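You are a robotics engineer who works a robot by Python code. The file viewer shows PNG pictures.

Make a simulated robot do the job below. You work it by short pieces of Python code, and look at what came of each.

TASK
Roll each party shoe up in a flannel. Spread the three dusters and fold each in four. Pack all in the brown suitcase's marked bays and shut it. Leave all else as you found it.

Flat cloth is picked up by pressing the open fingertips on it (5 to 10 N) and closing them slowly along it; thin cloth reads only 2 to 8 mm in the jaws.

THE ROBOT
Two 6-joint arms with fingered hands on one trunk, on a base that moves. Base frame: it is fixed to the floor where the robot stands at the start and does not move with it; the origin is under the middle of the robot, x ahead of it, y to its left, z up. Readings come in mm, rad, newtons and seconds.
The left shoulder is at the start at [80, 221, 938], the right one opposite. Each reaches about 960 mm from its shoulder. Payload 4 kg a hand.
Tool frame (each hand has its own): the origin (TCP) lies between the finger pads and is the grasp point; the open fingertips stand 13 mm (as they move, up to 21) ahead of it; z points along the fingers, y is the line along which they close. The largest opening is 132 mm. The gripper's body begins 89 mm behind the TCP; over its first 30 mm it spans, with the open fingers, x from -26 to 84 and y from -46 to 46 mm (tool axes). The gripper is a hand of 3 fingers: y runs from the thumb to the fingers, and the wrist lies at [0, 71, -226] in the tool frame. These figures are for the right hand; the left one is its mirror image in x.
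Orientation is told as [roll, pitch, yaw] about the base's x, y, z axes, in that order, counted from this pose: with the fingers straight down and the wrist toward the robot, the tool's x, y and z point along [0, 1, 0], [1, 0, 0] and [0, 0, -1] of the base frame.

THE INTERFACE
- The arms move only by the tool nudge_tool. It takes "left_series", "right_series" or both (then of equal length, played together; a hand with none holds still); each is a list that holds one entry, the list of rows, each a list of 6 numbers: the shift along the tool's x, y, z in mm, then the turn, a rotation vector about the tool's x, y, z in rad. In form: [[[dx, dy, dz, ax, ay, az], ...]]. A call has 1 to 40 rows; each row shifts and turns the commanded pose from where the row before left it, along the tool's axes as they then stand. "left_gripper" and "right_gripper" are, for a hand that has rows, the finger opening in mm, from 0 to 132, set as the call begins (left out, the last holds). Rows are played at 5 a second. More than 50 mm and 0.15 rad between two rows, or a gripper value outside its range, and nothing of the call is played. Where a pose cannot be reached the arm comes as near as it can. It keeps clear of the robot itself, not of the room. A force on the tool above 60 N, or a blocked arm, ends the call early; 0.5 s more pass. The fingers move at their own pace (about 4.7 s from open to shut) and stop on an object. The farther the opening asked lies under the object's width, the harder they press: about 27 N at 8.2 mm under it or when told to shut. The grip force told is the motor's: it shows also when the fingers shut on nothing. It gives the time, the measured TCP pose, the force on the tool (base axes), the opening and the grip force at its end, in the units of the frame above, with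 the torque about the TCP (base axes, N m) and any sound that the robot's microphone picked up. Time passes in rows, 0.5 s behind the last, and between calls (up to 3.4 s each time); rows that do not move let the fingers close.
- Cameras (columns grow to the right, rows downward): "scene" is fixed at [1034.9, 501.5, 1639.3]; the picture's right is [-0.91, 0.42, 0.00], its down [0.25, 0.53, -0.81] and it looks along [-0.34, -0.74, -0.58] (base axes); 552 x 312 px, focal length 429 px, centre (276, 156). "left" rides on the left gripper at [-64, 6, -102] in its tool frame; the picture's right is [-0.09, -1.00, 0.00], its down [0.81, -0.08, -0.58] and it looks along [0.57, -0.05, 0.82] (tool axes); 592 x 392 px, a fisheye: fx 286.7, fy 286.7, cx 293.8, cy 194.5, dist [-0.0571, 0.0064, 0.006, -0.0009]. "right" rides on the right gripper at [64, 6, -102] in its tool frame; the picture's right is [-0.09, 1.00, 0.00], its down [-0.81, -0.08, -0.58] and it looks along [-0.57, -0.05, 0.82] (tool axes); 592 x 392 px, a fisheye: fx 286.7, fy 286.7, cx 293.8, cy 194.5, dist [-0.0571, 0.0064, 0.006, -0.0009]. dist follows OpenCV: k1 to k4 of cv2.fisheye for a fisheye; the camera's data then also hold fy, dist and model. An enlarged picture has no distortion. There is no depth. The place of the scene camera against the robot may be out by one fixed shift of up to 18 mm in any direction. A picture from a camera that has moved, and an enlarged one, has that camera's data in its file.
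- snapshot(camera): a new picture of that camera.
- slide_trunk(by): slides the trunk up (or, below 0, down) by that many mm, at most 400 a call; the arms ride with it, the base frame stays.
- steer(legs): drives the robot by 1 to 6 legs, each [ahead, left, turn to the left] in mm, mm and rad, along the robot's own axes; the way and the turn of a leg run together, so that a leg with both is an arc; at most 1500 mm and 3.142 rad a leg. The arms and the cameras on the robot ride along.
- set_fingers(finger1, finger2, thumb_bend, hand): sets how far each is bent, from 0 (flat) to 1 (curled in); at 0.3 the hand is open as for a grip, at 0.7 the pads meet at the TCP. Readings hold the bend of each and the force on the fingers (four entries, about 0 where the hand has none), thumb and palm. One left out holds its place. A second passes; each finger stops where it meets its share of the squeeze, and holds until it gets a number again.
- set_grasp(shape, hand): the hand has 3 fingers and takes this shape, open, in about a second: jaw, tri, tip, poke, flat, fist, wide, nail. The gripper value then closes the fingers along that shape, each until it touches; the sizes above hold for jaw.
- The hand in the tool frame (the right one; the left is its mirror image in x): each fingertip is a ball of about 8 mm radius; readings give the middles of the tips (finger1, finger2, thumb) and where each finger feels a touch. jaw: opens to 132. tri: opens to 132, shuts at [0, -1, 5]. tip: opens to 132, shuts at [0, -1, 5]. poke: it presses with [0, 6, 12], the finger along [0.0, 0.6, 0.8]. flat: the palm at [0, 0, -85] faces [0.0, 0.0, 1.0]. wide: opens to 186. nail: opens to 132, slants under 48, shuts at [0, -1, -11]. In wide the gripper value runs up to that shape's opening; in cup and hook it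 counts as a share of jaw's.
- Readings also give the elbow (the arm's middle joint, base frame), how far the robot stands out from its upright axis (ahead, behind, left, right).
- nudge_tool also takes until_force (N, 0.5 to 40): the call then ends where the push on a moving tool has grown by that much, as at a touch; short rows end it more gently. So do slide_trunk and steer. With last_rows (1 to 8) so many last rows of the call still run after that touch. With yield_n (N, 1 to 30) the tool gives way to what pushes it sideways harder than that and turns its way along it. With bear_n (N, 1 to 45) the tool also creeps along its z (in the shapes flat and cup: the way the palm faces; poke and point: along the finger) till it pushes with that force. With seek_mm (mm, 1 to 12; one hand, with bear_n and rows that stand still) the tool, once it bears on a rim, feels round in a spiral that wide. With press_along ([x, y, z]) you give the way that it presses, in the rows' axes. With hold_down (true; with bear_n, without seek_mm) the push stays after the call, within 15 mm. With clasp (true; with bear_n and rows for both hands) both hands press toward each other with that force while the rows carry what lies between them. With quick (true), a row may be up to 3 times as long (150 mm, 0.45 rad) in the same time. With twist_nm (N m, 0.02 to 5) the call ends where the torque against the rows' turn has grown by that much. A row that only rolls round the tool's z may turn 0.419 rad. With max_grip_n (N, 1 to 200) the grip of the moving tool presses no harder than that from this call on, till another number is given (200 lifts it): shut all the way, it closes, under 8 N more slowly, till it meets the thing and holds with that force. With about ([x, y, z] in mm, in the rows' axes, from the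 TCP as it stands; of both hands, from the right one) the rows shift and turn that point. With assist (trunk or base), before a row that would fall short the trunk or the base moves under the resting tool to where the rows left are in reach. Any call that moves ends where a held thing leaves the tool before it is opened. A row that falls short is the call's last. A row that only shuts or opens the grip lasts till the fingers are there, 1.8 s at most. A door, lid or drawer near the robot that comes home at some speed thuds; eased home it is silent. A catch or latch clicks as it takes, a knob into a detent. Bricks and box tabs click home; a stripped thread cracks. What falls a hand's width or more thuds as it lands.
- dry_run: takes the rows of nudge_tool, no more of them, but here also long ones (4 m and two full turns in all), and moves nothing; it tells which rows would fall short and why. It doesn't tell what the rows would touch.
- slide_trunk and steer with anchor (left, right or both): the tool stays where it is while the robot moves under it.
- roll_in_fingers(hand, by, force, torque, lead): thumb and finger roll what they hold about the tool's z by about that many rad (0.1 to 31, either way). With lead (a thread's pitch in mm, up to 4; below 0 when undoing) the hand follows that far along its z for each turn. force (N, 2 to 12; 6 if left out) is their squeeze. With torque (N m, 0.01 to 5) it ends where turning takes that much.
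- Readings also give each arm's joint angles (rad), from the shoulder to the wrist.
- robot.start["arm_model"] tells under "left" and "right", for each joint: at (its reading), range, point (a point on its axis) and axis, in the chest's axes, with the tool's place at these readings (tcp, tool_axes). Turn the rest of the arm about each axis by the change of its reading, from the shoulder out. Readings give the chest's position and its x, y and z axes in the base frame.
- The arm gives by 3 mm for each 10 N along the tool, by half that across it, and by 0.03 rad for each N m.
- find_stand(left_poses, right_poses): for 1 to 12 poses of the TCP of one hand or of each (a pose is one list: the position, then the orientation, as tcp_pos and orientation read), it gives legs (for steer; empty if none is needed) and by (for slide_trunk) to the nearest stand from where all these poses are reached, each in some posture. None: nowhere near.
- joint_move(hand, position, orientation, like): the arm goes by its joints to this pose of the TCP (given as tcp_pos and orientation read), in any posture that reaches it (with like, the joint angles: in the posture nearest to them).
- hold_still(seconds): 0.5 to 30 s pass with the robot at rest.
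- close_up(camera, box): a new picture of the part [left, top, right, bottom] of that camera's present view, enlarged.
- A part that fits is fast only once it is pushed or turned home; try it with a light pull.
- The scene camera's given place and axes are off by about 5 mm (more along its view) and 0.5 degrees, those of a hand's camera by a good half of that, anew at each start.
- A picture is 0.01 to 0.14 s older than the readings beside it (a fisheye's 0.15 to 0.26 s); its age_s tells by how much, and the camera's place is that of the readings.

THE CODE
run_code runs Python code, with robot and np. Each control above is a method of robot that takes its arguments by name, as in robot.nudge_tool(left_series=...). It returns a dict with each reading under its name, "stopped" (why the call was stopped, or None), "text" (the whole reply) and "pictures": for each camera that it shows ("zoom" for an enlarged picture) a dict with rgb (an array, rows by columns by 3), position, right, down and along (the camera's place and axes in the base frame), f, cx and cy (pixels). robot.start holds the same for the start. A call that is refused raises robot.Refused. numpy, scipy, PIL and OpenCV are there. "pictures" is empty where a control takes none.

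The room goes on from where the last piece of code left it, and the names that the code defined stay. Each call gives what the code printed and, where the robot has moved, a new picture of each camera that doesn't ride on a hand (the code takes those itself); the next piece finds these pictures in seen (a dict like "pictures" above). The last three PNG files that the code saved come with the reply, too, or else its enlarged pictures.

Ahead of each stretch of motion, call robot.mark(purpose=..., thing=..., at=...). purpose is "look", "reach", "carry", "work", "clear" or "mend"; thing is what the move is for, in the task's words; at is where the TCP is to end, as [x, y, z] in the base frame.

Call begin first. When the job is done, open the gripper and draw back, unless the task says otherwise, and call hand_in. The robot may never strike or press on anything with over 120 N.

Request:
begin()

```text
The code runs in /workdir/runs/start0.
clock: 0.0
left_tcp_pos: [727.5, 221.0, 407.3]
left_orientation: [0.0, -0.499, 0.0]
left_force: [0.0, 0.0, 0.0]
left_moment: [0.0, 0.0, 0.0]
left_width: 131.9
left_grasp_force: 0.0
left_shape: jaw
left_bend: [0.3, 0.3, 0.3]
left_finger forces: [0.0, 0.0, 0.0, 0.0, 0.0, 0.0]
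left_fingertips: [[-12.1, 74.1, 4.6], [11.7, 74.0, 5.1], [-0.3, -74.9, 3.8]]
left_joint angles: [0.0, 0.646, 0.0, 0.976, 0.0, -1.819, 0.0]
left_elbow: [336.0, 221.0, 662.0]
right_tcp_pos: [270.9, -205.3, 986.7]
right_orientation: [0.0, 0.002, 0.0]
right_force: [0.0, 0.0, 0.0]
right_moment: [0.0, 0.0, 0.0]
right_width: 131.9
right_grasp_force: 0.0
right_shape: jaw
right_bend: [0.3, 0.3, 0.3]
right_finger forces: [0.0, 0.0, 0.0, 0.0, 0.0, 0.1]
right_fingertips: [[12.0, 74.6, 5.1], [-12.3, 74.2, 4.7], [0.0, -74.4, 3.9]]
right_joint angles: [-0.059, 1.339, 0.0, 2.255, -0.042, 1.993, 0.028]
right_elbow: [453.0, -199.0, 889.0]
trunk travel left (down, up): [-191.0, 649.0]
robot x, y, heading: [-2.3, 2.7, -0.003]
stands out: [810.0, 290.0, 290.0, 300.0]
chest position: [3.1, 0.1, 938.2]
chest axes: [[1.0, 0.0, -0.0033], [0.0, 1.0, -0.0001], [0.0033, 0.0001, 1.0]]
at 0 s; pictures: scene
```

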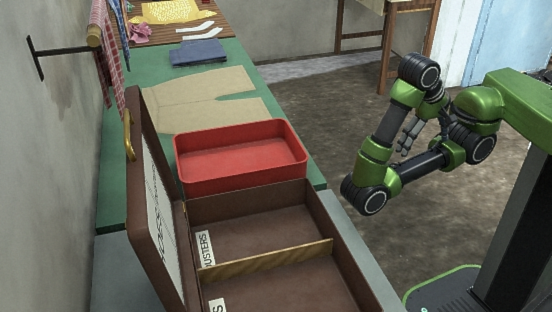

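```python
from PIL import Image
import json
print(robot.start.keys())
for k,v in robot.start.items():
    if k not in('pictures','text'): print(k, v)
def save(p,name,scale=1):
    im=Image.fromarray(p['rgb'])
    if scale!=1: im=im.resize((int(im.width*scale),int(im.height*scale)),Image.LANCZOS)
    im.save(name)
for c in ['scene','left','right']:
    r=robot.snapshot(camera=c)
    p=r['pictures'][c]
    print(c,{k:v for k,v in p.items() if k!='rgb'})
    save(p,f'{c}.png',2)
```

```text
dict_keys(['stopped', 'text', 'clock', 'left_tcp_pos', 'left_orientation', 'left_force', 'left_moment', 'left_width', 'left_grasp_force', 'left_shape', 'left_bend', 'left_finger forces', 'left_fingertips', 'left_joint angles', 'left_elbow', 'right_tcp_pos', 'right_orientation', 'right_force', 'right_moment', 'right_width', 'right_grasp_force', 'right_shape', 'right_bend', 'right_finger forces', 'right_fingertips', 'right_joint angles', 'right_elbow', 'trunk travel left (down, up)', 'robot x, y, heading', 'stands out', 'chest position', 'chest axes', 'pictures', 'arm_model'])
stopped None
clock 0.0
left_tcp_pos [727.5, 221.0, 407.3]
left_orientation [0.0, -0.499, 0.0]
left_force [0.0, 0.0, 0.0]
left_moment [0.0, 0.0, 0.0]
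left_width 131.9
left_grasp_force 0.0
left_shape jaw
left_bend [0.3, 0.3, 0.3]
left_finger forces [0.0, 0.0, 0.0, 0.0, 0.0, 0.0]
left_fingertips [[-12.1, 74.1, 4.6], [11.7, 74.0, 5.1], [-0.3, -74.9, 3.8]]
left_joint angles [0.0, 0.646, 0.0, 0.976, 0.0, -1.819, 0.0]
left_elbow [336.0, 221.0, 662.0]
right_tcp_pos [270.9, -205.3, 986.7]
right_orientation [0.0, 0.002, 0.0]
right_force [0.0, 0.0, 0.0]
right_moment [0.0, 0.0, 0.0]
right_width 131.9
right_grasp_force 0.0
right_shape jaw
right_bend [0.3, 0.3, 0.3]
right_finger forces [0.0, 0.0, 0.0, 0.0, 0.0, 0.1]
right_fingertips [[12.0, 74.6, 5.1], [-12.3, 74.2, 4.7], [0.0, -74.4, 3.9]]
right_joint angles [-0.059, 1.339, 0.0, 2.255, -0.042, 1.993, 0.028]
right_elbow [453.0, -199.0, 889.0]
trunk travel left (down, up) [-191.0, 649.0]
robot x, y, heading [-2.3, 2.7, -0.003]
stands out [810.0, 290.0, 290.0, 300.0]
chest position [3.1, 0.1, 938.2]
chest axes [[1.0, 0.0, -0.0033], [0.0, 1.0, -0.0001], [0.0033, 0.0001, 1.0]]
arm_model {'left': {'at': [0.00035, 0.6463, 0.0, 0.97651, 0.00017, -1.81916, 0.0], 'range': [[-1.8675, 1.8675], [-1.15192, 2.16421], [0.0, 0.0], [0.03491, 2.56563], [-2.86234, 2.86234], [-2.00713, 2.00713], [-3.00197, 3.00197]], 'point': [[76.5, 220.8, 104.0], [76.9, 220.8, 0.4], [144.9, 220.8, -89.2], [333.9, 220.8, -275.3], [445.3, 220.9, -307.1], [677.5, 220.9, -294.3], [664.0, 220.9, -363.0]], 'axis': [[-0.0033, -0.0001, 1.0], [0.0003, -1.0, -0.0001], [0.0, 0.0, 0.0], [0.0003, -1.0, -0.0001], [-0.9985, -0.0003, -0.0552], [0.0003, -1.0, 0.0002], [0.1919, 0.0002, 0.9814]], 'slides': [False, False, False, False, False, False, False], 'tcp': [724.8, 220.9, -525.9], 'tool_axes': [[-0.0003, 1.0, -0.0002], [0.8752, 0.0004, 0.4838], [0.4838, 0.0, -0.8752]]}, 'right': {'at': [-0.05986, 1.33884, 0.0, 2.25427, -0.04171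, 1.99352, 0.02862], 'range': [[-1.8675, 1.8675], [-1.15192, 2.16421], [0.0, 0.0], [0.03491, 2.56563], [-2.86234, 2.86234], [-2.00713, 2.00713], [-3.00197, 3.00197]], 'point': [[76.5, -220.9, 104.0], [76.9, -220.9, 0.4], [186.2, -214.4, -25.1], [450.0, -198.6, -47.6], [436.1, -199.4, 67.4], [334.1, -205.5, 276.3], [289.3, -205.5, 222.5]], 'axis': [[0.0033, 0.0001, -1.0], [0.0598, -0.9982, 0.0001], [0.0, 0.0, 0.0], [0.0598, -0.9982, 0.0001], [-0.4386, -0.0261, 0.8983], [0.0222, -0.9996, -0.0182], [-0.6395, -0.0002, -0.7688]], 'slides': [False, False, False, False, False, False, False], 'tcp': [264.3, -205.5, 50.4], 'tool_axes': [[-0.0003, 1.0, 0.0], [1.0, 0.0003, 0.0043], [0.0043, 0.0, -1.0]]}}
scene {'position': array([1034.9,  501.5, 1639.3]), 'right': array([-0.9071,  0.421 ,  0.    ]), 'down': array([ 0.2454,  0.5287, -0.8126]), 'along': array([-0.3421, -0.7371, -0.5829]), 'f': 428.6, 'cx': 276.0, 'cy': 156.0, 'age_s': 0.059}
left {'position': array([684.6, 157.1, 500. ]), 'right': array([-0.8743, -0.0924, -0.4765]), 'down': array([-0.3415,  0.8148,  0.4686]), 'along': array([ 0.3449,  0.5724, -0.7439]), 'f': 286.7, 'cx': 293.8, 'cy': 194.5, 'fy': 286.7, 'dist': array([-0.0571,  0.0064,  0.006 , -0.0009]), 'model': 'fisheye', 'age_s': 0.174}
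right {'position': array([ 276.1, -141.4, 1089. ]), 'right': array([ 0.9956, -0.0931, -0.0016]), 'down': array([-0.0752, -0.8146,  0.5752]), 'along': array([-0.0549, -0.5726, -0.8179]), 'f': 286.7, 'cx': 293.8, 'cy': 194.5, 'fy': 286.7, 'dist': array([-0.0571,  0.0064,  0.006 , -0.0009]), 'model': 'fisheye', 'age_s': 0.194}
at 0 s; pictures: scene.png, left.png, right.png
```

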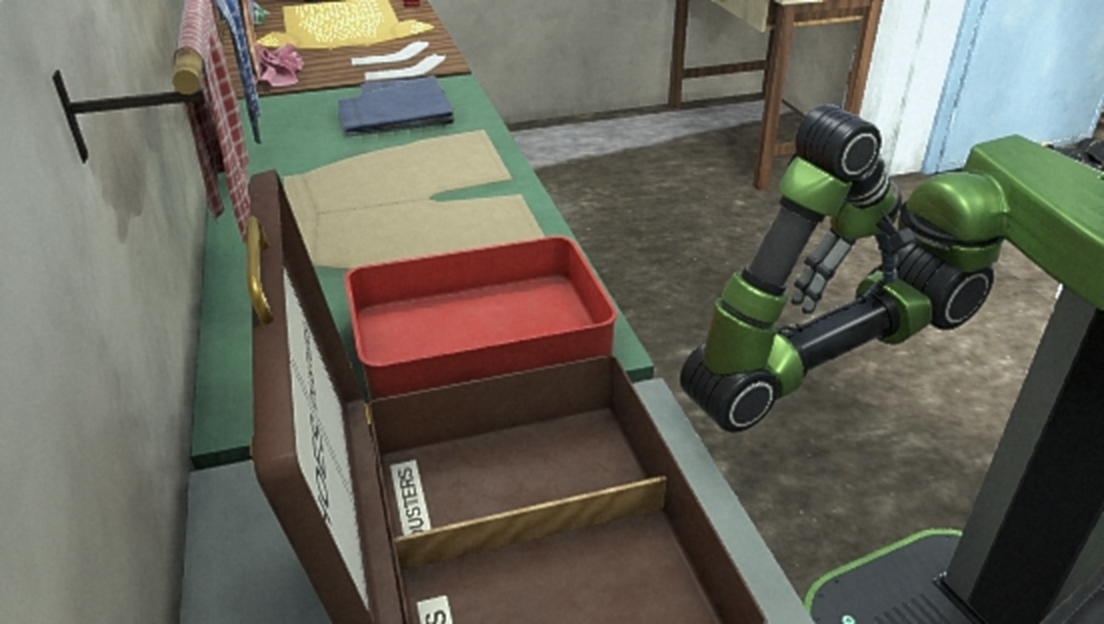

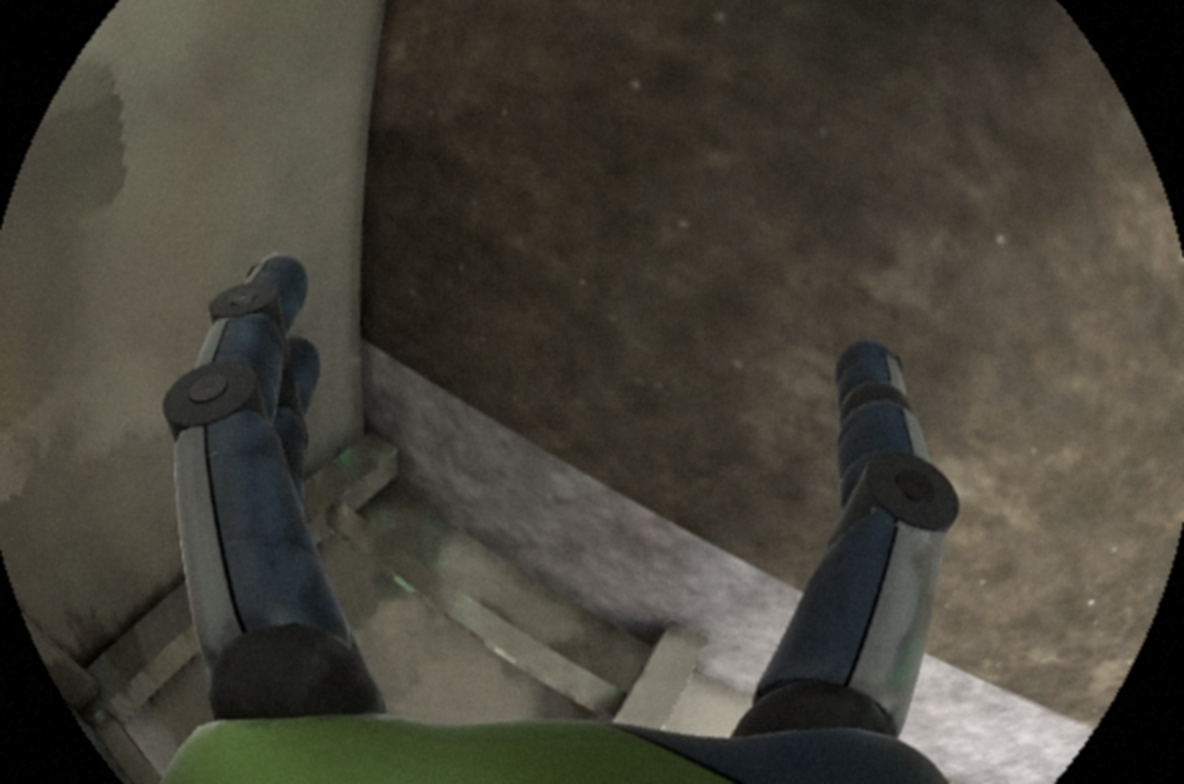

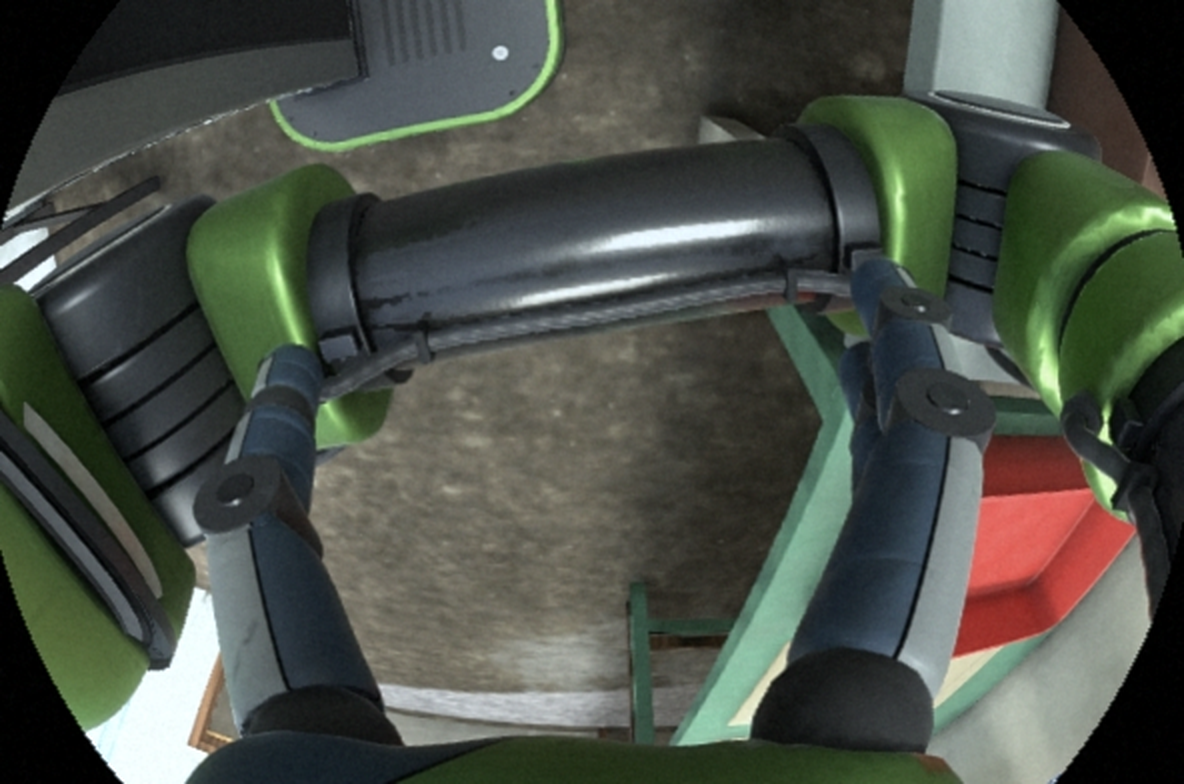

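```python
def zoom(cam,box,name=None):
    r=robot.close_up(camera=cam,box=box)
    p=r['pictures']['zoom']
    if name: save(p,name)
    return p
p=zoom('scene',[60,0,260,113],'z1.png'); print(p['rgb'].shape,{k:v for k,v in p.items() if k!='rgb'})
p=zoom('scene',[90,70,330,205],'z2.png')
p=zoom('scene',[90,150,378,312],'z3.png')
```

```text
(312, 552, 3) {'position': array([1034.9,  501.5, 1639.3]), 'right': array([-0.9071,  0.421 ,  0.    ]), 'down': array([ 0.2454,  0.5287, -0.8126]), 'along': array([-0.3421, -0.7371, -0.5829]), 'f': 1183.0, 'cx': 596.2, 'cy': 430.6, 'age_s': 0.059}
at 0 s; pictures: z1.png, z2.png, z3.png
```

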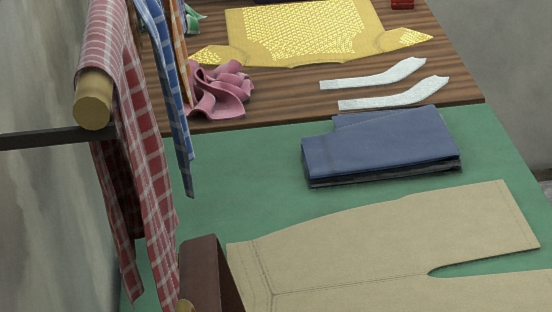

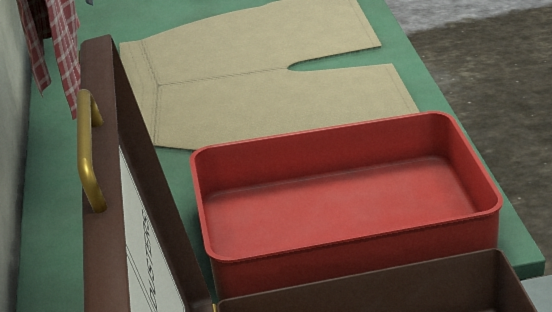

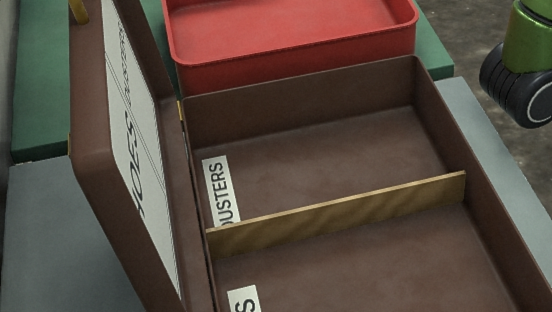

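```python
import cv2
from scipy.spatial.transform import Rotation as Rot
np.set_printoptions(precision=3,suppress=True,linewidth=150)
def ray(p,u,v):
    if p.get('model')=='fisheye':
        K=np.array([[p['f'],0,p['cx']],[0,p['fy'],p['cy']],[0,0,1.]])
        xd=(u-p['cx'])/p['f']; yd=(v-p['cy'])/p['fy']
        td=np.hypot(xd,yd); k=p['dist']; t=td
        for _ in range(30):
            f=t*(1+k[0]*t**2+k[1]*t**4+k[2]*t**6+k[3]*t**8)-td
            df=1+3*k[0]*t**2+5*k[1]*t**4+7*k[2]*t**6+9*k[3]*t**8
            t-=f/df
        s=np.sin(t)/td if td>1e-9 else 1
        d=xd*s*np.array(p['right'])+yd*s*np.array(p['down'])+np.cos(t)*np.array(p['along'])
    else:
        d=(u-p['cx'])/p['f']*np.array(p['right'])+(v-p['cy'])/p['f']*np.array(p['down'])+np.array(p['along'])
    return d/np.linalg.norm(d)
def onz(p,u,v,z):
    d=ray(p,u,v); o=np.array(p['position']); return o+d*(z-o[2])/d[2]
def proj(p,P):
    P=np.asarray(P,float); d=P-np.array(p['position'])
    x=d@np.array(p['right']); y=d@np.array(p['down']); z=d@np.array(p['along'])
    if p.get('model')=='fisheye':
        r=np.hypot(x,y); t=np.arctan2(r,z); k=p['dist']
        td=t*(1+k[0]*t**2+k[1]*t**4+k[2]*t**6+k[3]*t**8)
        s=td/np.maximum(r,1e-9)
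        return np.stack([p['cx']+p['f']*x*s,p['cy']+p['fy']*y*s],-1)
    return np.stack([p['cx']+p['f']*x/z,p['cy']+p['f']*y/z],-1)
def tri(obs):
    A=np.zeros((3,3));b=np.zeros(3)
    for p,u,v in obs:
        d=ray(p,u,v);M=np.eye(3)-np.outer(d,d);A+=M;b+=M@np.array(p['position'])
    X=np.linalg.solve(A,b)
    res=[np.linalg.norm(np.cross(X-np.array(p['position']),ray(p,u,v))) for p,u,v in obs]
    return X,np.array(res)
def snap(c,name=None,scale=2):
    p=robot.snapshot(camera=c)['pictures'][c]
    if name: save(p,name,scale)
    return p
S0=snap('scene');R0=snap('right');L0=snap('left')
# green bench corner
print(tri([(S0,652/2,368/2),(R0,845/2,345/2)]))
for z in (700,750,800,850):
    print(z,[onz(S0,u/2,v/2,z).round() for u,v in [(652,368),(470,74),(192,455),(660,380),(810,620),(185,620)]])
```

```text
(array([ 447.885, -365.165,  770.387]), array([18.949, 18.949]))
700 [array([ 397., -464.,  700.]), array([  185., -1928.,   700.]), array([1139., -578.,  700.]), array([ 401., -430.,  700.]), array([469.,  50., 700.]), array([1179., -279.,  700.])]
750 [array([ 431., -412.,  750.]), array([  230., -1799.,   750.]), array([1134., -521.,  750.]), array([ 435., -381.,  750.]), array([499.,  74., 750.]), array([1172., -238.,  750.])]
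800 [array([ 465., -361.,  800.]), array([  275., -1669.,   800.]), array([1128., -463.,  800.]), array([ 468., -331.,  800.]), array([529.,  98., 800.]), array([1164., -196.,  800.])]
850 [array([ 499., -309.,  850.]), array([  320., -1540.,   850.]), array([1123., -406.,  850.]), array([ 502., -281.,  850.]), array([559., 122., 850.]), array([1156., -155.,  850.])]
at 0 s; pictures: none, as the robot has not moved
```

```python
p=zoom('right',[330,0,592,173],'z1.png')
p=zoom('right',[0,20,240,392],'z2.png')
p=zoom('left',[60,180,400,392],'z3.png')
print(robot.start['text'])
```

```text
clock: 0.0
left_tcp_pos: [727.5, 221.0, 407.3]
left_orientation: [0.0, -0.499, 0.0]
left_force: [0.0, 0.0, 0.0]
left_moment: [0.0, 0.0, 0.0]
left_width: 131.9
left_grasp_force: 0.0
left_shape: jaw
left_bend: [0.3, 0.3, 0.3]
left_finger forces: [0.0, 0.0, 0.0, 0.0, 0.0, 0.0]
left_fingertips: [[-12.1, 74.1, 4.6], [11.7, 74.0, 5.1], [-0.3, -74.9, 3.8]]
left_joint angles: [0.0, 0.646, 0.0, 0.976, 0.0, -1.819, 0.0]
left_elbow: [336.0, 221.0, 662.0]
right_tcp_pos: [270.9, -205.3, 986.7]
right_orientation: [0.0, 0.002, 0.0]
right_force: [0.0, 0.0, 0.0]
right_moment: [0.0, 0.0, 0.0]
right_width: 131.9
right_grasp_force: 0.0
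right_shape: jaw
right_bend: [0.3, 0.3, 0.3]
right_finger forces: [0.0, 0.0, 0.0, 0.0, 0.0, 0.1]
right_fingertips: [[12.0, 74.6, 5.1], [-12.3, 74.2, 4.7], [0.0, -74.4, 3.9]]
right_joint angles: [-0.059, 1.339, 0.0, 2.255, -0.042, 1.993, 0.028]
right_elbow: [453.0, -199.0, 889.0]
trunk travel left (down, up): [-191.0, 649.0]
robot x, y, heading: [-2.3, 2.7, -0.003]
stands out: [810.0, 290.0, 290.0, 300.0]
chest position: [3.1, 0.1, 938.2]
chest axes: [[1.0, 0.0, -0.0033], [0.0, 1.0, -0.0001], [0.0033, 0.0001, 1.0]]
at 0 s; pictures: z1.png, z2.png, z3.png
```

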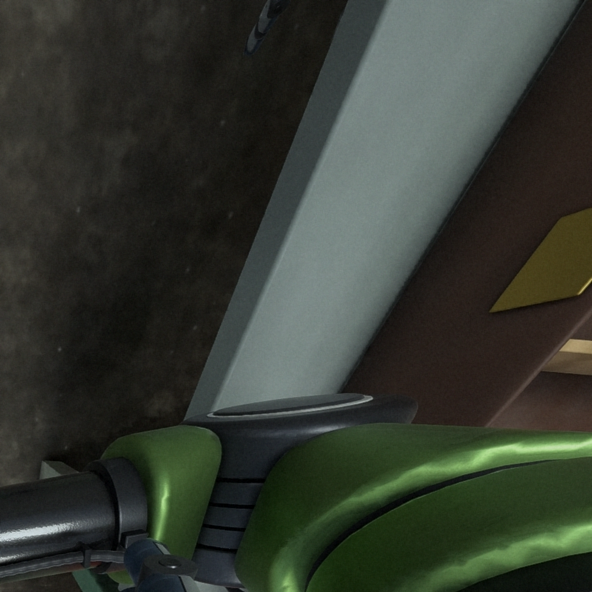

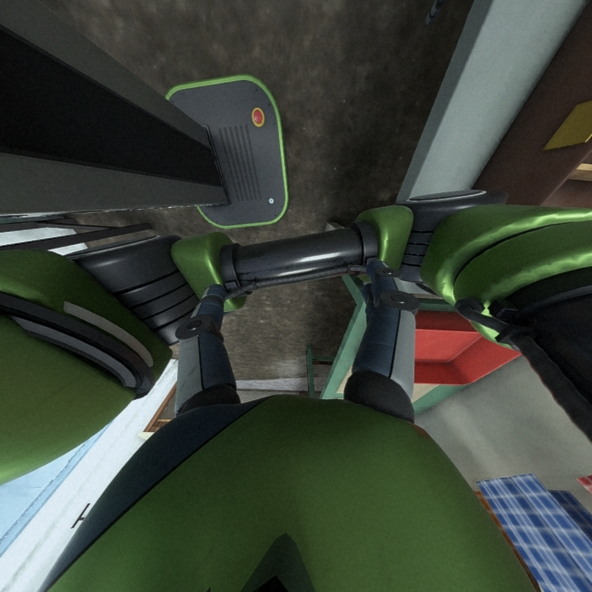

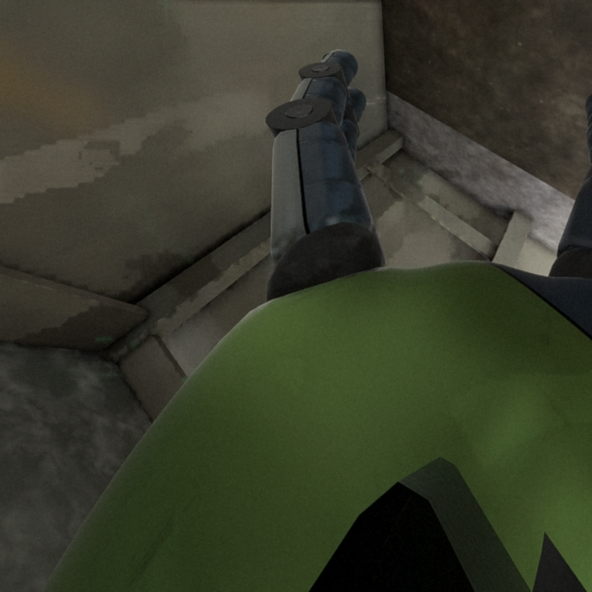

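```python
AM=robot.start['arm_model']
def fk_chest(side,q):
    m=AM[side]; R=np.eye(3); t=np.zeros(3); pts=[]
    for i in range(7):
        ax=np.array(m['axis'][i],float); pt=np.array(m['point'][i],float)
        pts.append(R@pt+t)
        if np.linalg.norm(ax)<0.5: continue
        Ri=Rot.from_rotvec(ax/np.linalg.norm(ax)*(q[i]-m['at'][i])).as_matrix()
        t=R@(pt-Ri@pt)+t; R=R@Ri
    T=np.array(m['tool_axes'],float).T
    return R@np.array(m['tcp'])+t, R@T, np.array(pts)
R_DOWN=np.array([[0,1,0],[1,0,0],[0,0,-1.]]).T
def ori2R(o): return Rot.from_euler('xyz',o).as_matrix()@R_DOWN
def R2ori(R): return Rot.from_matrix(R@R_DOWN.T).as_euler('xyz')
print(ori2R([0,-0.499,0]).T)
for s in ('left','right'):
    print(fk_chest(s,[0,0,0,0,0,0,0]))
Z1=zoom('right',[330,0,592,173])
for z in (720,740,760,780):
    print(z,'right cam edge',[onz(Z1,u,v,z).round() for u,v in [(385,2),(300,200),(212,408)]], 'scene',[onz(S0,u/2,v/2,z).round() for u,v in [(662,381),(810,620)]])
```

```text
[[ 0.     1.     0.   ]
 [ 0.878  0.     0.479]
 [ 0.479  0.    -0.878]]
(array([ 170.767,  220.828, -934.541]), array([[-0.   ,  0.764,  0.645],
       [ 1.   ,  0.   ,  0.   ],
       [ 0.   ,  0.645, -0.764]]), array([[  76.5  ,  220.8  ,  104.   ],
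       [  76.9  ,  220.8  ,    0.4  ],
       [  77.225,  220.782, -112.081],
       [ 116.031,  220.731, -374.471],
       [  78.482,  220.808, -484.067],
       [  79.193,  220.763, -716.618],
       [  79.355,  220.789, -786.632]]))
(array([ 170.758, -220.781, -934.502]), array([[-0.   ,  0.764,  0.645],
       [ 1.   ,  0.   ,  0.   ],
       [ 0.   ,  0.645, -0.764]]), array([[  76.5  , -220.9  ,  104.   ],
       [  76.899, -220.903,    0.4  ],
       [  77.253, -220.938, -112.023],
       [ 116.107, -220.915, -374.39 ],
       [  78.456, -220.882, -483.941],
       [  79.248, -220.87 , -716.491],
       [  79.438, -220.841, -786.502]]))
720 right cam edge [array([550.,  45., 720.]), array([538., -30., 720.]), array([ 519., -160.,  720.])] scene [array([ 413., -407.,  720.]), array([481.,  60., 720.])]
740 right cam edge [array([535.,  35., 740.]), array([524., -36., 740.]), array([ 506., -159.,  740.])] scene [array([ 426., -387.,  740.]), array([493.,  69., 740.])]
760 right cam edge [array([520.,  25., 760.]), array([510., -42., 760.]), array([ 493., -158.,  760.])] scene [array([ 440., -367.,  760.]), array([505.,  79., 760.])]
780 right cam edge [array([505.,  15., 780.]), array([496., -48., 780.]), array([ 480., -157.,  780.])] scene [array([ 453., -347.,  780.]), array([517.,  89., 780.])]
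at 0 s; pictures: 014_zoom.png
```

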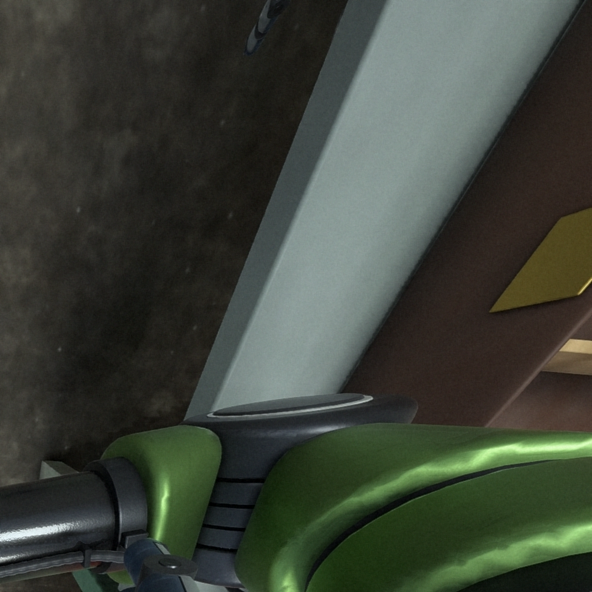

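```python
Za=zoom('right',[0,60,120,180],'z1.png')
Zb=zoom('scene',[420,0,552,120],'z2.png')
Zc=zoom('left',[300,0,592,392],'z3.png')
for u,v in [(78,92),(0,140),(30,120)]:
    print(onz(R0,u,v,0))
print(onz(S0,545,75,0), onz(S0,545,90,0),onz(S0,381,95,0))
print([onz(L0,u,v,0).round() for u,v in [(185,170),(192,0),(545,360),(590,200),(500,0),(345,318),(190,222)]])
```

```text
[-780.264 -204.011    0.   ]
[-1798.031  -251.314     0.   ]
[-1286.977  -229.976     0.   ]
[-2622.238 -1685.566     0.   ] [-2364.281 -1483.432     0.   ] [-1067.523 -1986.7       0.   ]
[array([1298.,  608.,    0.]), array([1249.,   96.,    0.]), array([-41., 798.,   0.]), array([277., 287.,   0.]), array([595.,  26.,   0.]), array([695., 919.,  -0.]), array([1313.,  829.,    0.])]
at 0 s; pictures: z1.png, z2.png, z3.png
```

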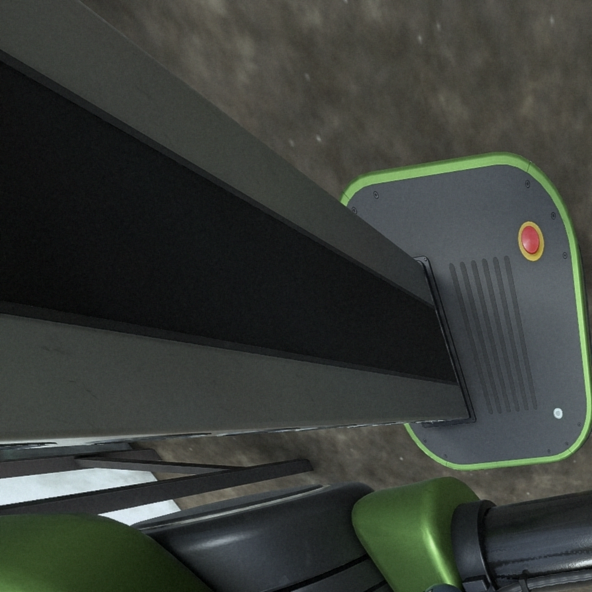

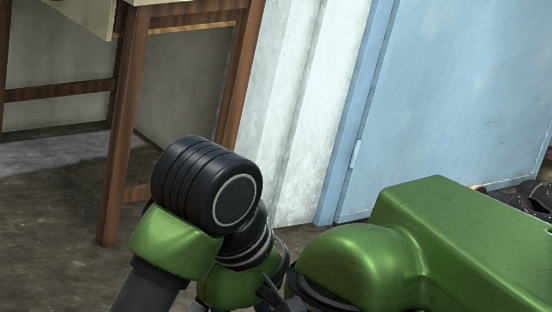

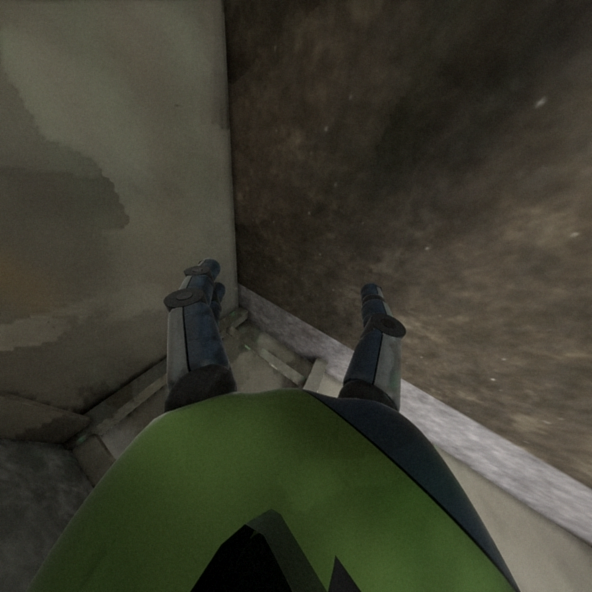

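```python
S=dict(robot.start)
def upd(r):
    global S
    for k,v in r.items():
        if k not in('pictures',): S[k]=v
    return r
def chest():
    return np.array(S['chest position'],float), np.array(S['chest axes'],float).T
def fk(side,q,ch=None):
    c,A=ch if ch is not None else chest()
    p,R,pts=fk_chest(side,q)
    U,_,Vt=np.linalg.svd(A@R)
    return c+A@p, U@Vt, c+pts@A.T
def pose(side): return np.array(S[side+'_tcp_pos'],float), ori2R(S[side+'_orientation'])
def qnow(side): return np.array(S[side+'_joint angles'],float)
JI=[0,1,3,4,5,6]
LIM=np.array(AM['left']['range'])
def ik(side,p,R,q0,ch=None,iters=60):
    q=np.array(q0,float); c,A=ch if ch is not None else chest()
    m=AM[side]
    for it in range(iters):
        Rr=np.eye(3); t=np.zeros(3); axs=[];pts=[]
        for i in JI:
            ax=np.array(m['axis'][i],float); ax/=np.linalg.norm(ax); pt=np.array(m['point'][i],float)
            axs.append(A@Rr@ax); pts.append(c+A@(Rr@pt+t))
            Ri=Rot.from_rotvec(ax*(q[i]-m['at'][i])).as_matrix()
            t=Rr@(pt-Ri@pt)+t; Rr=Rr@Ri
        pp=c+A@(Rr@np.array(m['tcp'])+t); RR=A@Rr@np.array(m['tool_axes'],float).T
        e=np.r_[(p-pp)/300,Rot.from_matrix(R@RR.T).as_rotvec()]
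        if np.linalg.norm(e)<5e-4: break
        J=np.array([np.r_[np.cross(a,pp-b)/300,a] for a,b in zip(axs,pts)]).T
        dq=J.T@np.linalg.solve(J@J.T+2e-3*np.eye(6),e)
        n=np.abs(dq).max()
        if n>0.4: dq*=0.4/n
        q[JI]+=dq; q=np.clip(q,LIM[:,0],LIM[:,1])
    return q,np.linalg.norm(e)*300
def to_rows(p0,R0,poses):
    rows=[];p,R=p0,R0
    for p1,R1 in poses:
        rows.append([float(x) for x in np.r_[R.T@(p1-p),Rot.from_matrix(R.T@R1).as_rotvec()]]); p,R=p1,R1
    return rows
def resample(dense,step=45,rot=0.135,n=None,ease=True):
    # dense: list of (p,R); returns poses evenly spread in "row cost"
    d=[0]
    for (a,A),(b,B) in zip(dense[:-1],dense[1:]):
        d.append(d[-1]+max(np.linalg.norm(b-a)/step,np.linalg.norm(Rot.from_matrix(A.T@B).as_rotvec())/rot,1e-9))
    d=np.array(d); L=d[-1]
    if n is None: n=int(np.ceil(L))+(1 if ease and L>2 else 0)
    n=max(n,1)
    w=np.ones(n)
    if ease and n>=3 and n-1>=L-1e-6: w[0]=w[-1]=0.5
    s=np.cumsum(w)/w.sum()*L
    out=[]
    for x in s:
        i=min(max(np.searchsorted(d,x)-1,0),len(dense)-2); f=min((x-d[i])/(d[i+1]-d[i]),1)
        a,A=dense[i]; b,B=dense[i+1]
        out.append((a+(b-a)*f, A@Rot.from_rotvec(Rot.from_matrix(A.T@B).as_rotvec()*f).as_matrix()))
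    return out
def jdense(side,qs,m=40):
    qs=[qnow(side)]+[np.array(q,float) for q in qs]
    out=[]
    for a,b in zip(qs[:-1],qs[1:]):
        for f in np.linspace(0,1,m,endpoint=False): out.append(a+(b-a)*f)
    out.append(qs[-1])
    return [fk(side,q)[:2] for q in out], out
def show(r,sides=('left','right')):
    print('t',r.get('clock'),'stopped:',r.get('stopped'))
    for s in sides:
        print(' ',s,'pos',r[s+'_tcp_pos'],'ori',r[s+'_orientation'],'F',r[s+'_force'],'w',r[s+'_width'],'gf',r[s+'_grasp_force'],'q',r[s+'_joint angles'])
    for line in r['text'].split('\n'):
        if ':' not in line or line.split(':')[0] not in robot.start: print('  >',line)
qL1=[0,-0.30,0,1.85,0,-1.90,0]
dn,qs=jdense('left',[qL1])
for q in qs[::5]:
    p,R,pts=fk('left',q); print(q,p.round(),'wrist',pts[5].round(),'elbow',pts[3].round(),R2ori(R))
rows=to_rows(*dn[0],resample(dn))
print(len(rows))
r=robot.dry_run(left_series=[rows]); print(r['text'])
```

```text
[ 0.     0.646  0.     0.976  0.    -1.819  0.   ] [726. 221. 410.] wrist [680. 221. 641.] elbow [336. 221. 662.] [-0.    -0.501  0.   ]
[ 0.     0.528  0.     1.085  0.    -1.829  0.   ] [687. 221. 377.] wrist [645. 221. 610.] elbow [302. 221. 633.] [-0.    -0.482  0.   ]
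[ 0.     0.41   0.     1.195  0.    -1.839  0.   ] [645. 221. 349.] wrist [607. 221. 583.] elbow [264. 221. 609.] [-0.    -0.463  0.   ]
[ 0.     0.291  0.     1.304  0.    -1.849  0.   ] [600. 221. 326.] wrist [567. 221. 560.] elbow [224. 221. 590.] [-0.    -0.444  0.   ]
[ 0.     0.173  0.     1.413  0.    -1.859  0.   ] [553. 221. 308.] wrist [524. 221. 543.] elbow [182. 221. 575.] [-0.    -0.425  0.   ]
[ 0.     0.055  0.     1.522  0.    -1.87   0.   ] [505. 221. 295.] wrist [481. 221. 530.] elbow [138. 221. 566.] [-0.    -0.405  0.   ]
[ 0.    -0.064  0.     1.631  0.    -1.88   0.   ] [455. 221. 287.] wrist [436. 221. 523.] elbow [ 94. 221. 562.] [-0.    -0.386  0.   ]
[ 0.    -0.182  0.     1.741  0.    -1.89   0.   ] [406. 221. 285.] wrist [391. 221. 521.] elbow [ 49. 221. 563.] [-0.    -0.367  0.   ]
[ 0.   -0.3   0.    1.85  0.   -1.9   0.  ] [357. 221. 288.] wrist [347. 221. 524.] elbow [  5. 221. 569.] [-0.    -0.348  0.   ]
10
every row is in reach
left fingertips at the last pose, as now bent (base frame): [[429.0, 209.0, 308.0], [429.0, 233.0, 308.0], [289.0, 221.0, 258.0]]
at 0 s; pictures: scene
```

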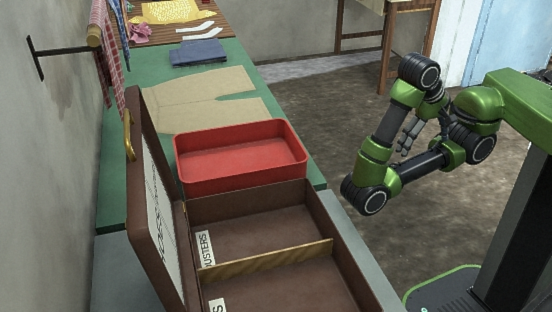

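```python
def nudge(**kw):
    r=upd(robot.nudge_tool(**kw)); return r
qL1=[0,-0.24,0,1.98,0,-1.97,0]
dn,qs=jdense('left',[qL1])
print(fk('left',qL1)[0],fk('left',qL1)[2][5], max(fk('left',q)[2][5][2] for q in qs))
robot.mark(purpose='clear',thing='left hand out from under the table',at=[float(x) for x in dn[-1][0].round()])
r=nudge(left_series=[to_rows(*dn[0],resample(dn))]); show(r)
print(r['stands out'], r['chest position'])
L1=snap('left','left.png')
```

```text
[409.918 220.776 352.046] [371.206 220.776 585.236] 641.2870749593868
t 2.4 stopped: None
  left pos [411.0, 221.1, 350.5] ori [-0.003, -0.466, 0.002] F [0.1, -0.6, -0.3] w 131.9 gf 0.1 q [0.003, -0.239, 0.0, 1.977, 0.002, -1.97, -0.002]
  right pos [271.1, -205.2, 986.9] ori [0.0, 0.003, 0.0] F [0.0, 0.1, -0.1] w 131.9 gf 0.0 q [-0.059, 1.335, 0.0, 2.251, -0.042, 1.997, 0.028]
  > left joints allow a turn about the tool's z of: [2.793, -1.571]
[520.0, 290.0, 290.0, 300.0] [2.0, 0.1, 938.3]
at 2 s; pictures: scene, left.png
```

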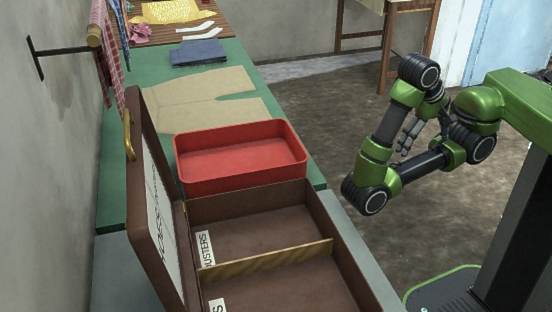

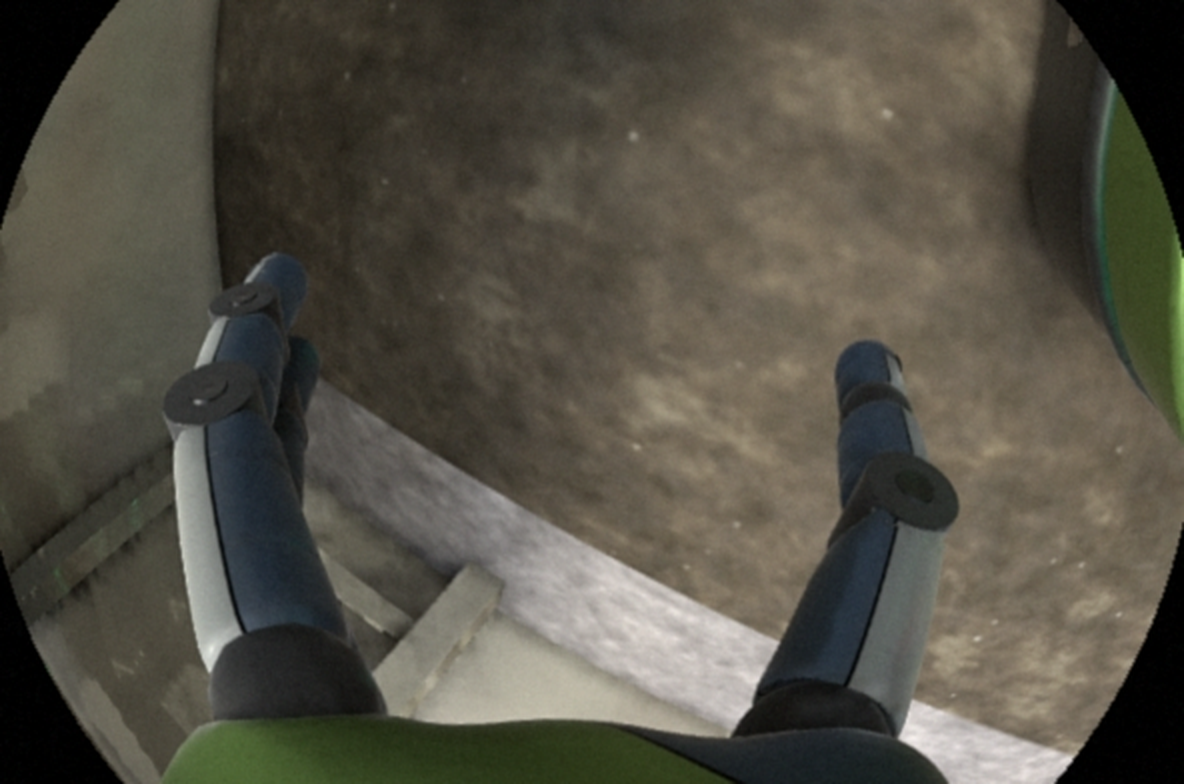

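```python
robot.mark(purpose='look',thing='shoes, flannels and dusters',at=[411,221,900])
r=upd(robot.slide_trunk(by=400)); show(r)
if not r['stopped']:
    r=upd(robot.slide_trunk(by=150)); show(r)
print(r['chest position'],r['trunk travel left (down, up)'])
L2=snap('left','left.png'); R2=snap('right','right.png')
```

```text
t 7.9 stopped: None
  left pos [411.3, 221.2, 750.0] ori [-0.003, -0.464, 0.002] F [0.0, -0.1, -0.4] w 131.9 gf 0.1 q [0.003, -0.239, 0.0, 1.977, 0.002, -1.97, -0.002]
  right pos [271.5, -205.1, 1385.7] ori [0.0, 0.003, 0.0] F [-0.2, 0.3, -0.3] w 131.9 gf 0.0 q [-0.061, 1.333, 0.0, 2.253, -0.042, 1.997, 0.028]
t 10.1 stopped: None
  left pos [411.3, 220.6, 900.0] ori [-0.002, -0.464, 0.002] F [0.0, -0.2, -0.1] w 131.9 gf 0.0 q [0.0, -0.239, 0.0, 1.977, 0.002, -1.969, 0.0]
  right pos [271.1, -205.9, 1535.4] ori [0.0, 0.003, 0.0] F [-0.5, 0.2, -0.4] w 131.9 gf 0.1 q [-0.058, 1.333, 0.0, 2.255, -0.04, 1.995, 0.028]
[2.7, 0.1, 1488.1] [-741.0, 99.0]
at 10 s; pictures: scene, left.png, right.png
```

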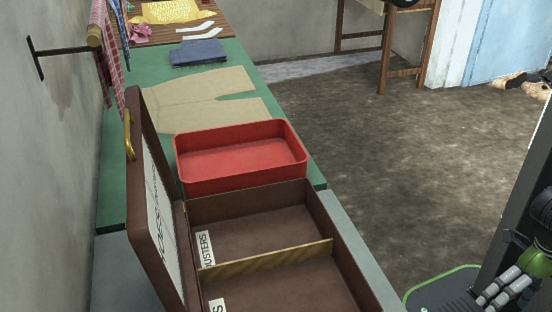

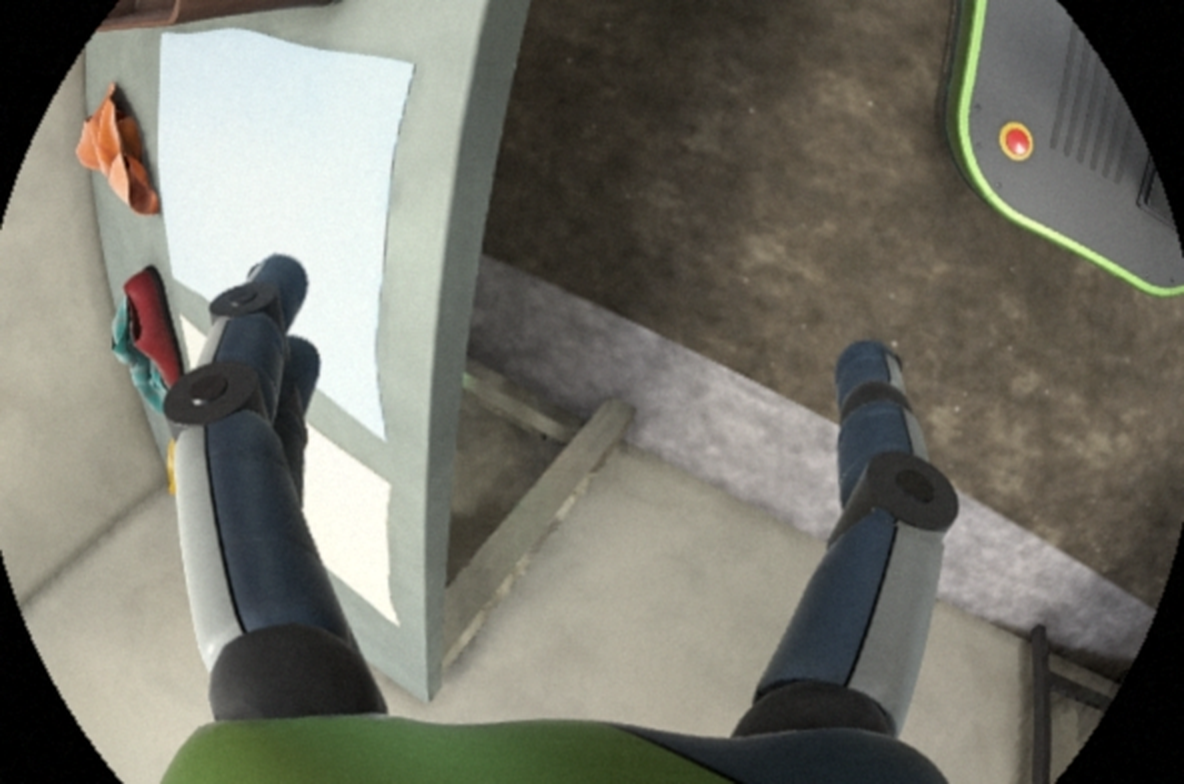

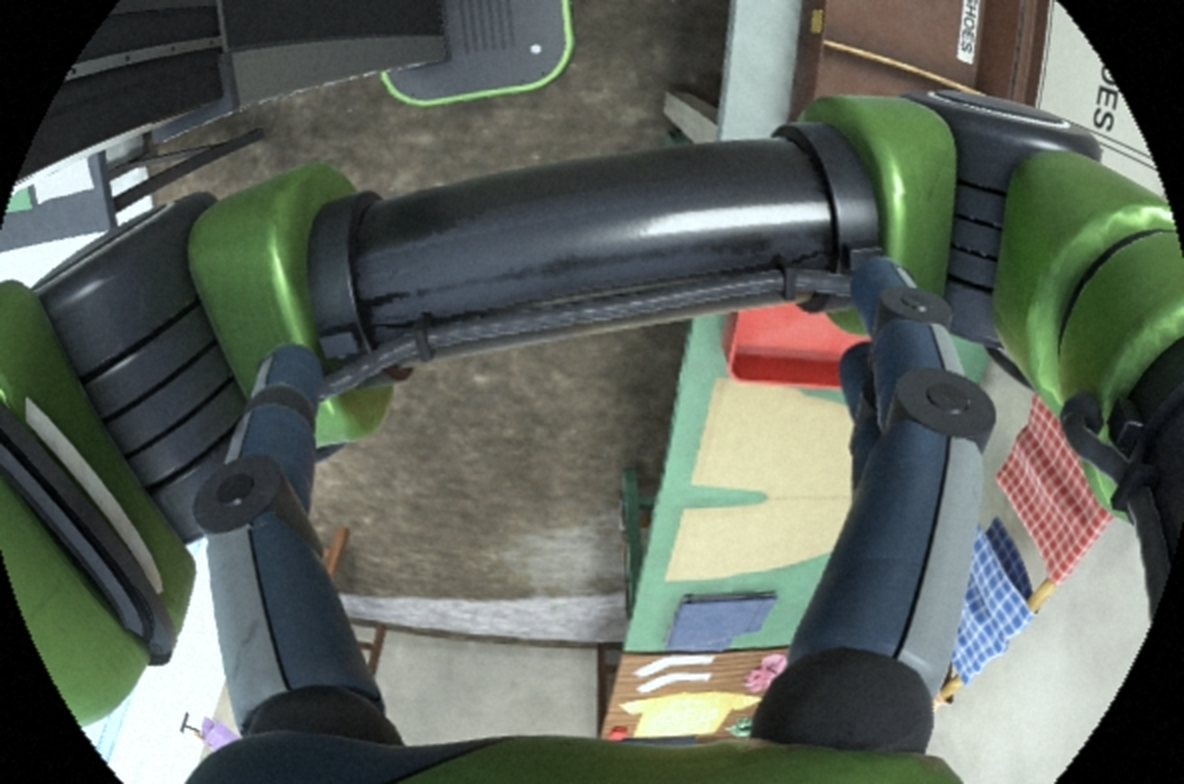

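```python
def ldense(p0,R0,wps,m=30):
    out=[(p0,R0)]
    for p1,R1 in wps:
        a,A=out[-1]; p1=np.array(p1,float); rv=Rot.from_matrix(A.T@R1).as_rotvec()
        for f in np.linspace(0,1,m+1)[1:]: out.append((a+(p1-a)*f, A@Rot.from_rotvec(rv*f).as_matrix()))
    return out
def track(side,poses,q0=None,ch=None,verbose=False):
    q=qnow(side) if q0 is None else q0; worst=0; qs=[]
    for p,R in poses:
        q,e=ik(side,p,R,q,ch); worst=max(worst,e); qs.append(q)
        if verbose:
            pts=fk(side,q,ch)[2]; print(p.round(),R2ori(R).round(2),q[JI].round(2),'err %.1f'%e,'elb',pts[3].round(),'wr',pts[5].round())
    return np.array(qs),worst
print([onz(L2,u/2,v/2,780).round() for u,v in [(413,64),(385,438),(162,34),(175,280),(388,485),(398,625),(430,700),(120,150),(150,320)]])
dn=ldense(*pose('left'),[([590,520,1230],ori2R([0,0,-1.72]))])
qs,w=track('left',resample(dn),verbose=True)
print()
qR=ik('right',np.array([560,-50,1230.]),ori2R([0,0,1.42]),[0,0.6,0,1.2,-0.7,-1.5,0]); print(qR)
qR2=ik('right',np.array([560,-50,1230.]),ori2R([0,0,1.42]),[0,0.6,0,1.2,2.4,1.5,0]); print(qR2)
qR2=ik('right',np.array([560,-50,1230.]),ori2R([0,0,1.42]),[0,0.6,0,1.2,-2.4,1.5,0]); print(qR2)
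```

```text
[array([574., 168., 780.]), array([615., 423., 780.]), array([909., 110., 780.]), array([947., 371., 780.]), array([622., 475., 780.]), array([662., 729., 780.]), array([650., 940., 780.]), array([1079.,  226.,  780.]), array([1090.,  459.,  780.])]
[418. 231. 912.] [ 0.01 -0.45 -0.07] [ 0.03 -0.21  1.98 -0.04 -2.01 -0.1 ] err 4.6 elb [  40.  220. 1113.] wr [ 383.  231. 1146.]
[430. 253. 935.] [ 0.04 -0.42 -0.2 ] [ 0.09 -0.15  2.   -0.12 -2.01 -0.31] err 37.8 elb [  63.  219. 1112.] wr [ 401.  249. 1171.]
[443. 274. 959.] [ 0.06 -0.39 -0.33] [ 0.13 -0.08  2.01 -0.22 -2.01 -0.53] err 63.9 elb [  88.  222. 1112.] wr [ 418.  266. 1197.]
[456. 295. 982.] [ 0.08 -0.36 -0.45] [ 0.17 -0.01  2.01 -0.32 -2.01 -0.75] err 81.5 elb [ 114.  227. 1113.] wr [ 435.  283. 1223.]
[ 469.  317. 1006.] [ 0.1  -0.32 -0.58] [ 0.21  0.06  2.   -0.41 -2.01 -0.97] err 90.0 elb [ 141.  233. 1117.] wr [ 452.  299. 1247.]
[ 482.  338. 1030.] [ 0.1  -0.29 -0.7 ] [ 0.24  0.14  1.99 -0.5  -2.01 -1.18] err 90.0 elb [ 167.  242. 1122.] wr [ 469.  315. 1270.]
[ 494.  360. 1053.] [ 0.11 -0.25 -0.82] [ 0.26  0.21  1.96 -0.57 -2.01 -1.38] err 83.2 elb [ 193.  251. 1130.] wr [ 485.  331. 1293.]
[ 507.  381. 1077.] [ 0.11 -0.21 -0.94] [ 0.29  0.29  1.93 -0.62 -2.01 -1.56] err 71.4 elb [ 217.  262. 1140.] wr [ 501.  347. 1314.]
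[ 520.  402. 1100.] [ 0.1  -0.18 -1.06] [ 0.32  0.36  1.89 -0.65 -2.01 -1.73] err 56.2 elb [ 239.  273. 1151.] wr [ 515.  363. 1336.]
[ 533.  424. 1124.] [ 0.09 -0.14 -1.18] [ 0.34  0.43  1.85 -0.67 -2.01 -1.89] err 38.8 elb [ 260.  284. 1164.] wr [ 528.  379. 1357.]
[ 545.  445. 1148.] [ 0.08 -0.1  -1.3 ] [ 0.36  0.5   1.8  -0.68 -2.01 -2.03] err 20.0 elb [ 280.  296. 1178.] wr [ 541.  395. 1379.]
[ 558.  467. 1171.] [ 0.06 -0.07 -1.42] [ 0.38  0.57  1.75 -0.67 -2.01 -2.17] err 0.4 elb [ 298.  308. 1194.] wr [ 553.  411. 1401.]
[ 571.  488. 1195.] [ 0.04 -0.04 -1.54] [ 0.4   0.64  1.7  -0.65 -1.95 -2.3 ] err 0.0 elb [ 314.  320. 1211.] wr [ 564.  426. 1423.]
[ 584.  509. 1218.] [ 0.01 -0.01 -1.66] [ 0.42  0.71  1.65 -0.62 -1.9  -2.42] err 0.0 elb [ 330.  332. 1229.] wr [ 575.  442. 1445.]
[ 590.  520. 1230.] [ 0.    0.   -1.72] [ 0.43  0.75  1.62 -0.6  -1.87 -2.48] err 0.0 elb [ 337.  339. 1239.] wr [ 580.  450. 1456.]

(array([-0.494,  0.79 ,  0.   ,  1.604, -1.139, -2.007, -1.856]), np.float64(198.55827230281017))
(array([-0.494,  0.79 ,  0.   ,  1.604,  2.002,  2.007,  1.285]), np.float64(198.73317122967217))
(array([-0.59 ,  0.713,  0.   ,  2.566, -2.862,  2.007,  1.434]), np.float64(704.7090040636324))
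at 10 s; pictures: none, as the robot has not moved
```

```python
def ik_all(side,p,R,ch=None):
    c,A=ch if ch is not None else chest()
    sols=[]
    for q4 in (-2.4,-0.8,0.8,2.4):
        for q5 in (-1.3,1.3):
            for q6 in (-2,0,2):
                q,e=ik(side,np.array(p,float),R,[0,0.6,0,1.3,q4,q5,q6],ch,iters=40)
                if e<1 and not any(np.abs(q-s).max()<0.05 for s in sols): sols.append(q)
    return sols
print(ik_all('right',[560,-50,1230.],ori2R([0,0,1.42])))
qLv=ik_all('left',[590,520,1230],ori2R([0,0,-1.72])); print(qLv)
```

```text
[]
[array([ 0.43 ,  0.746,  0.   ,  1.616, -0.599, -1.873, -2.478]), array([0.43 , 0.745, 0.   , 1.615, 2.542, 1.873, 0.663])]
at 10 s; pictures: none, as the robot has not moved
```

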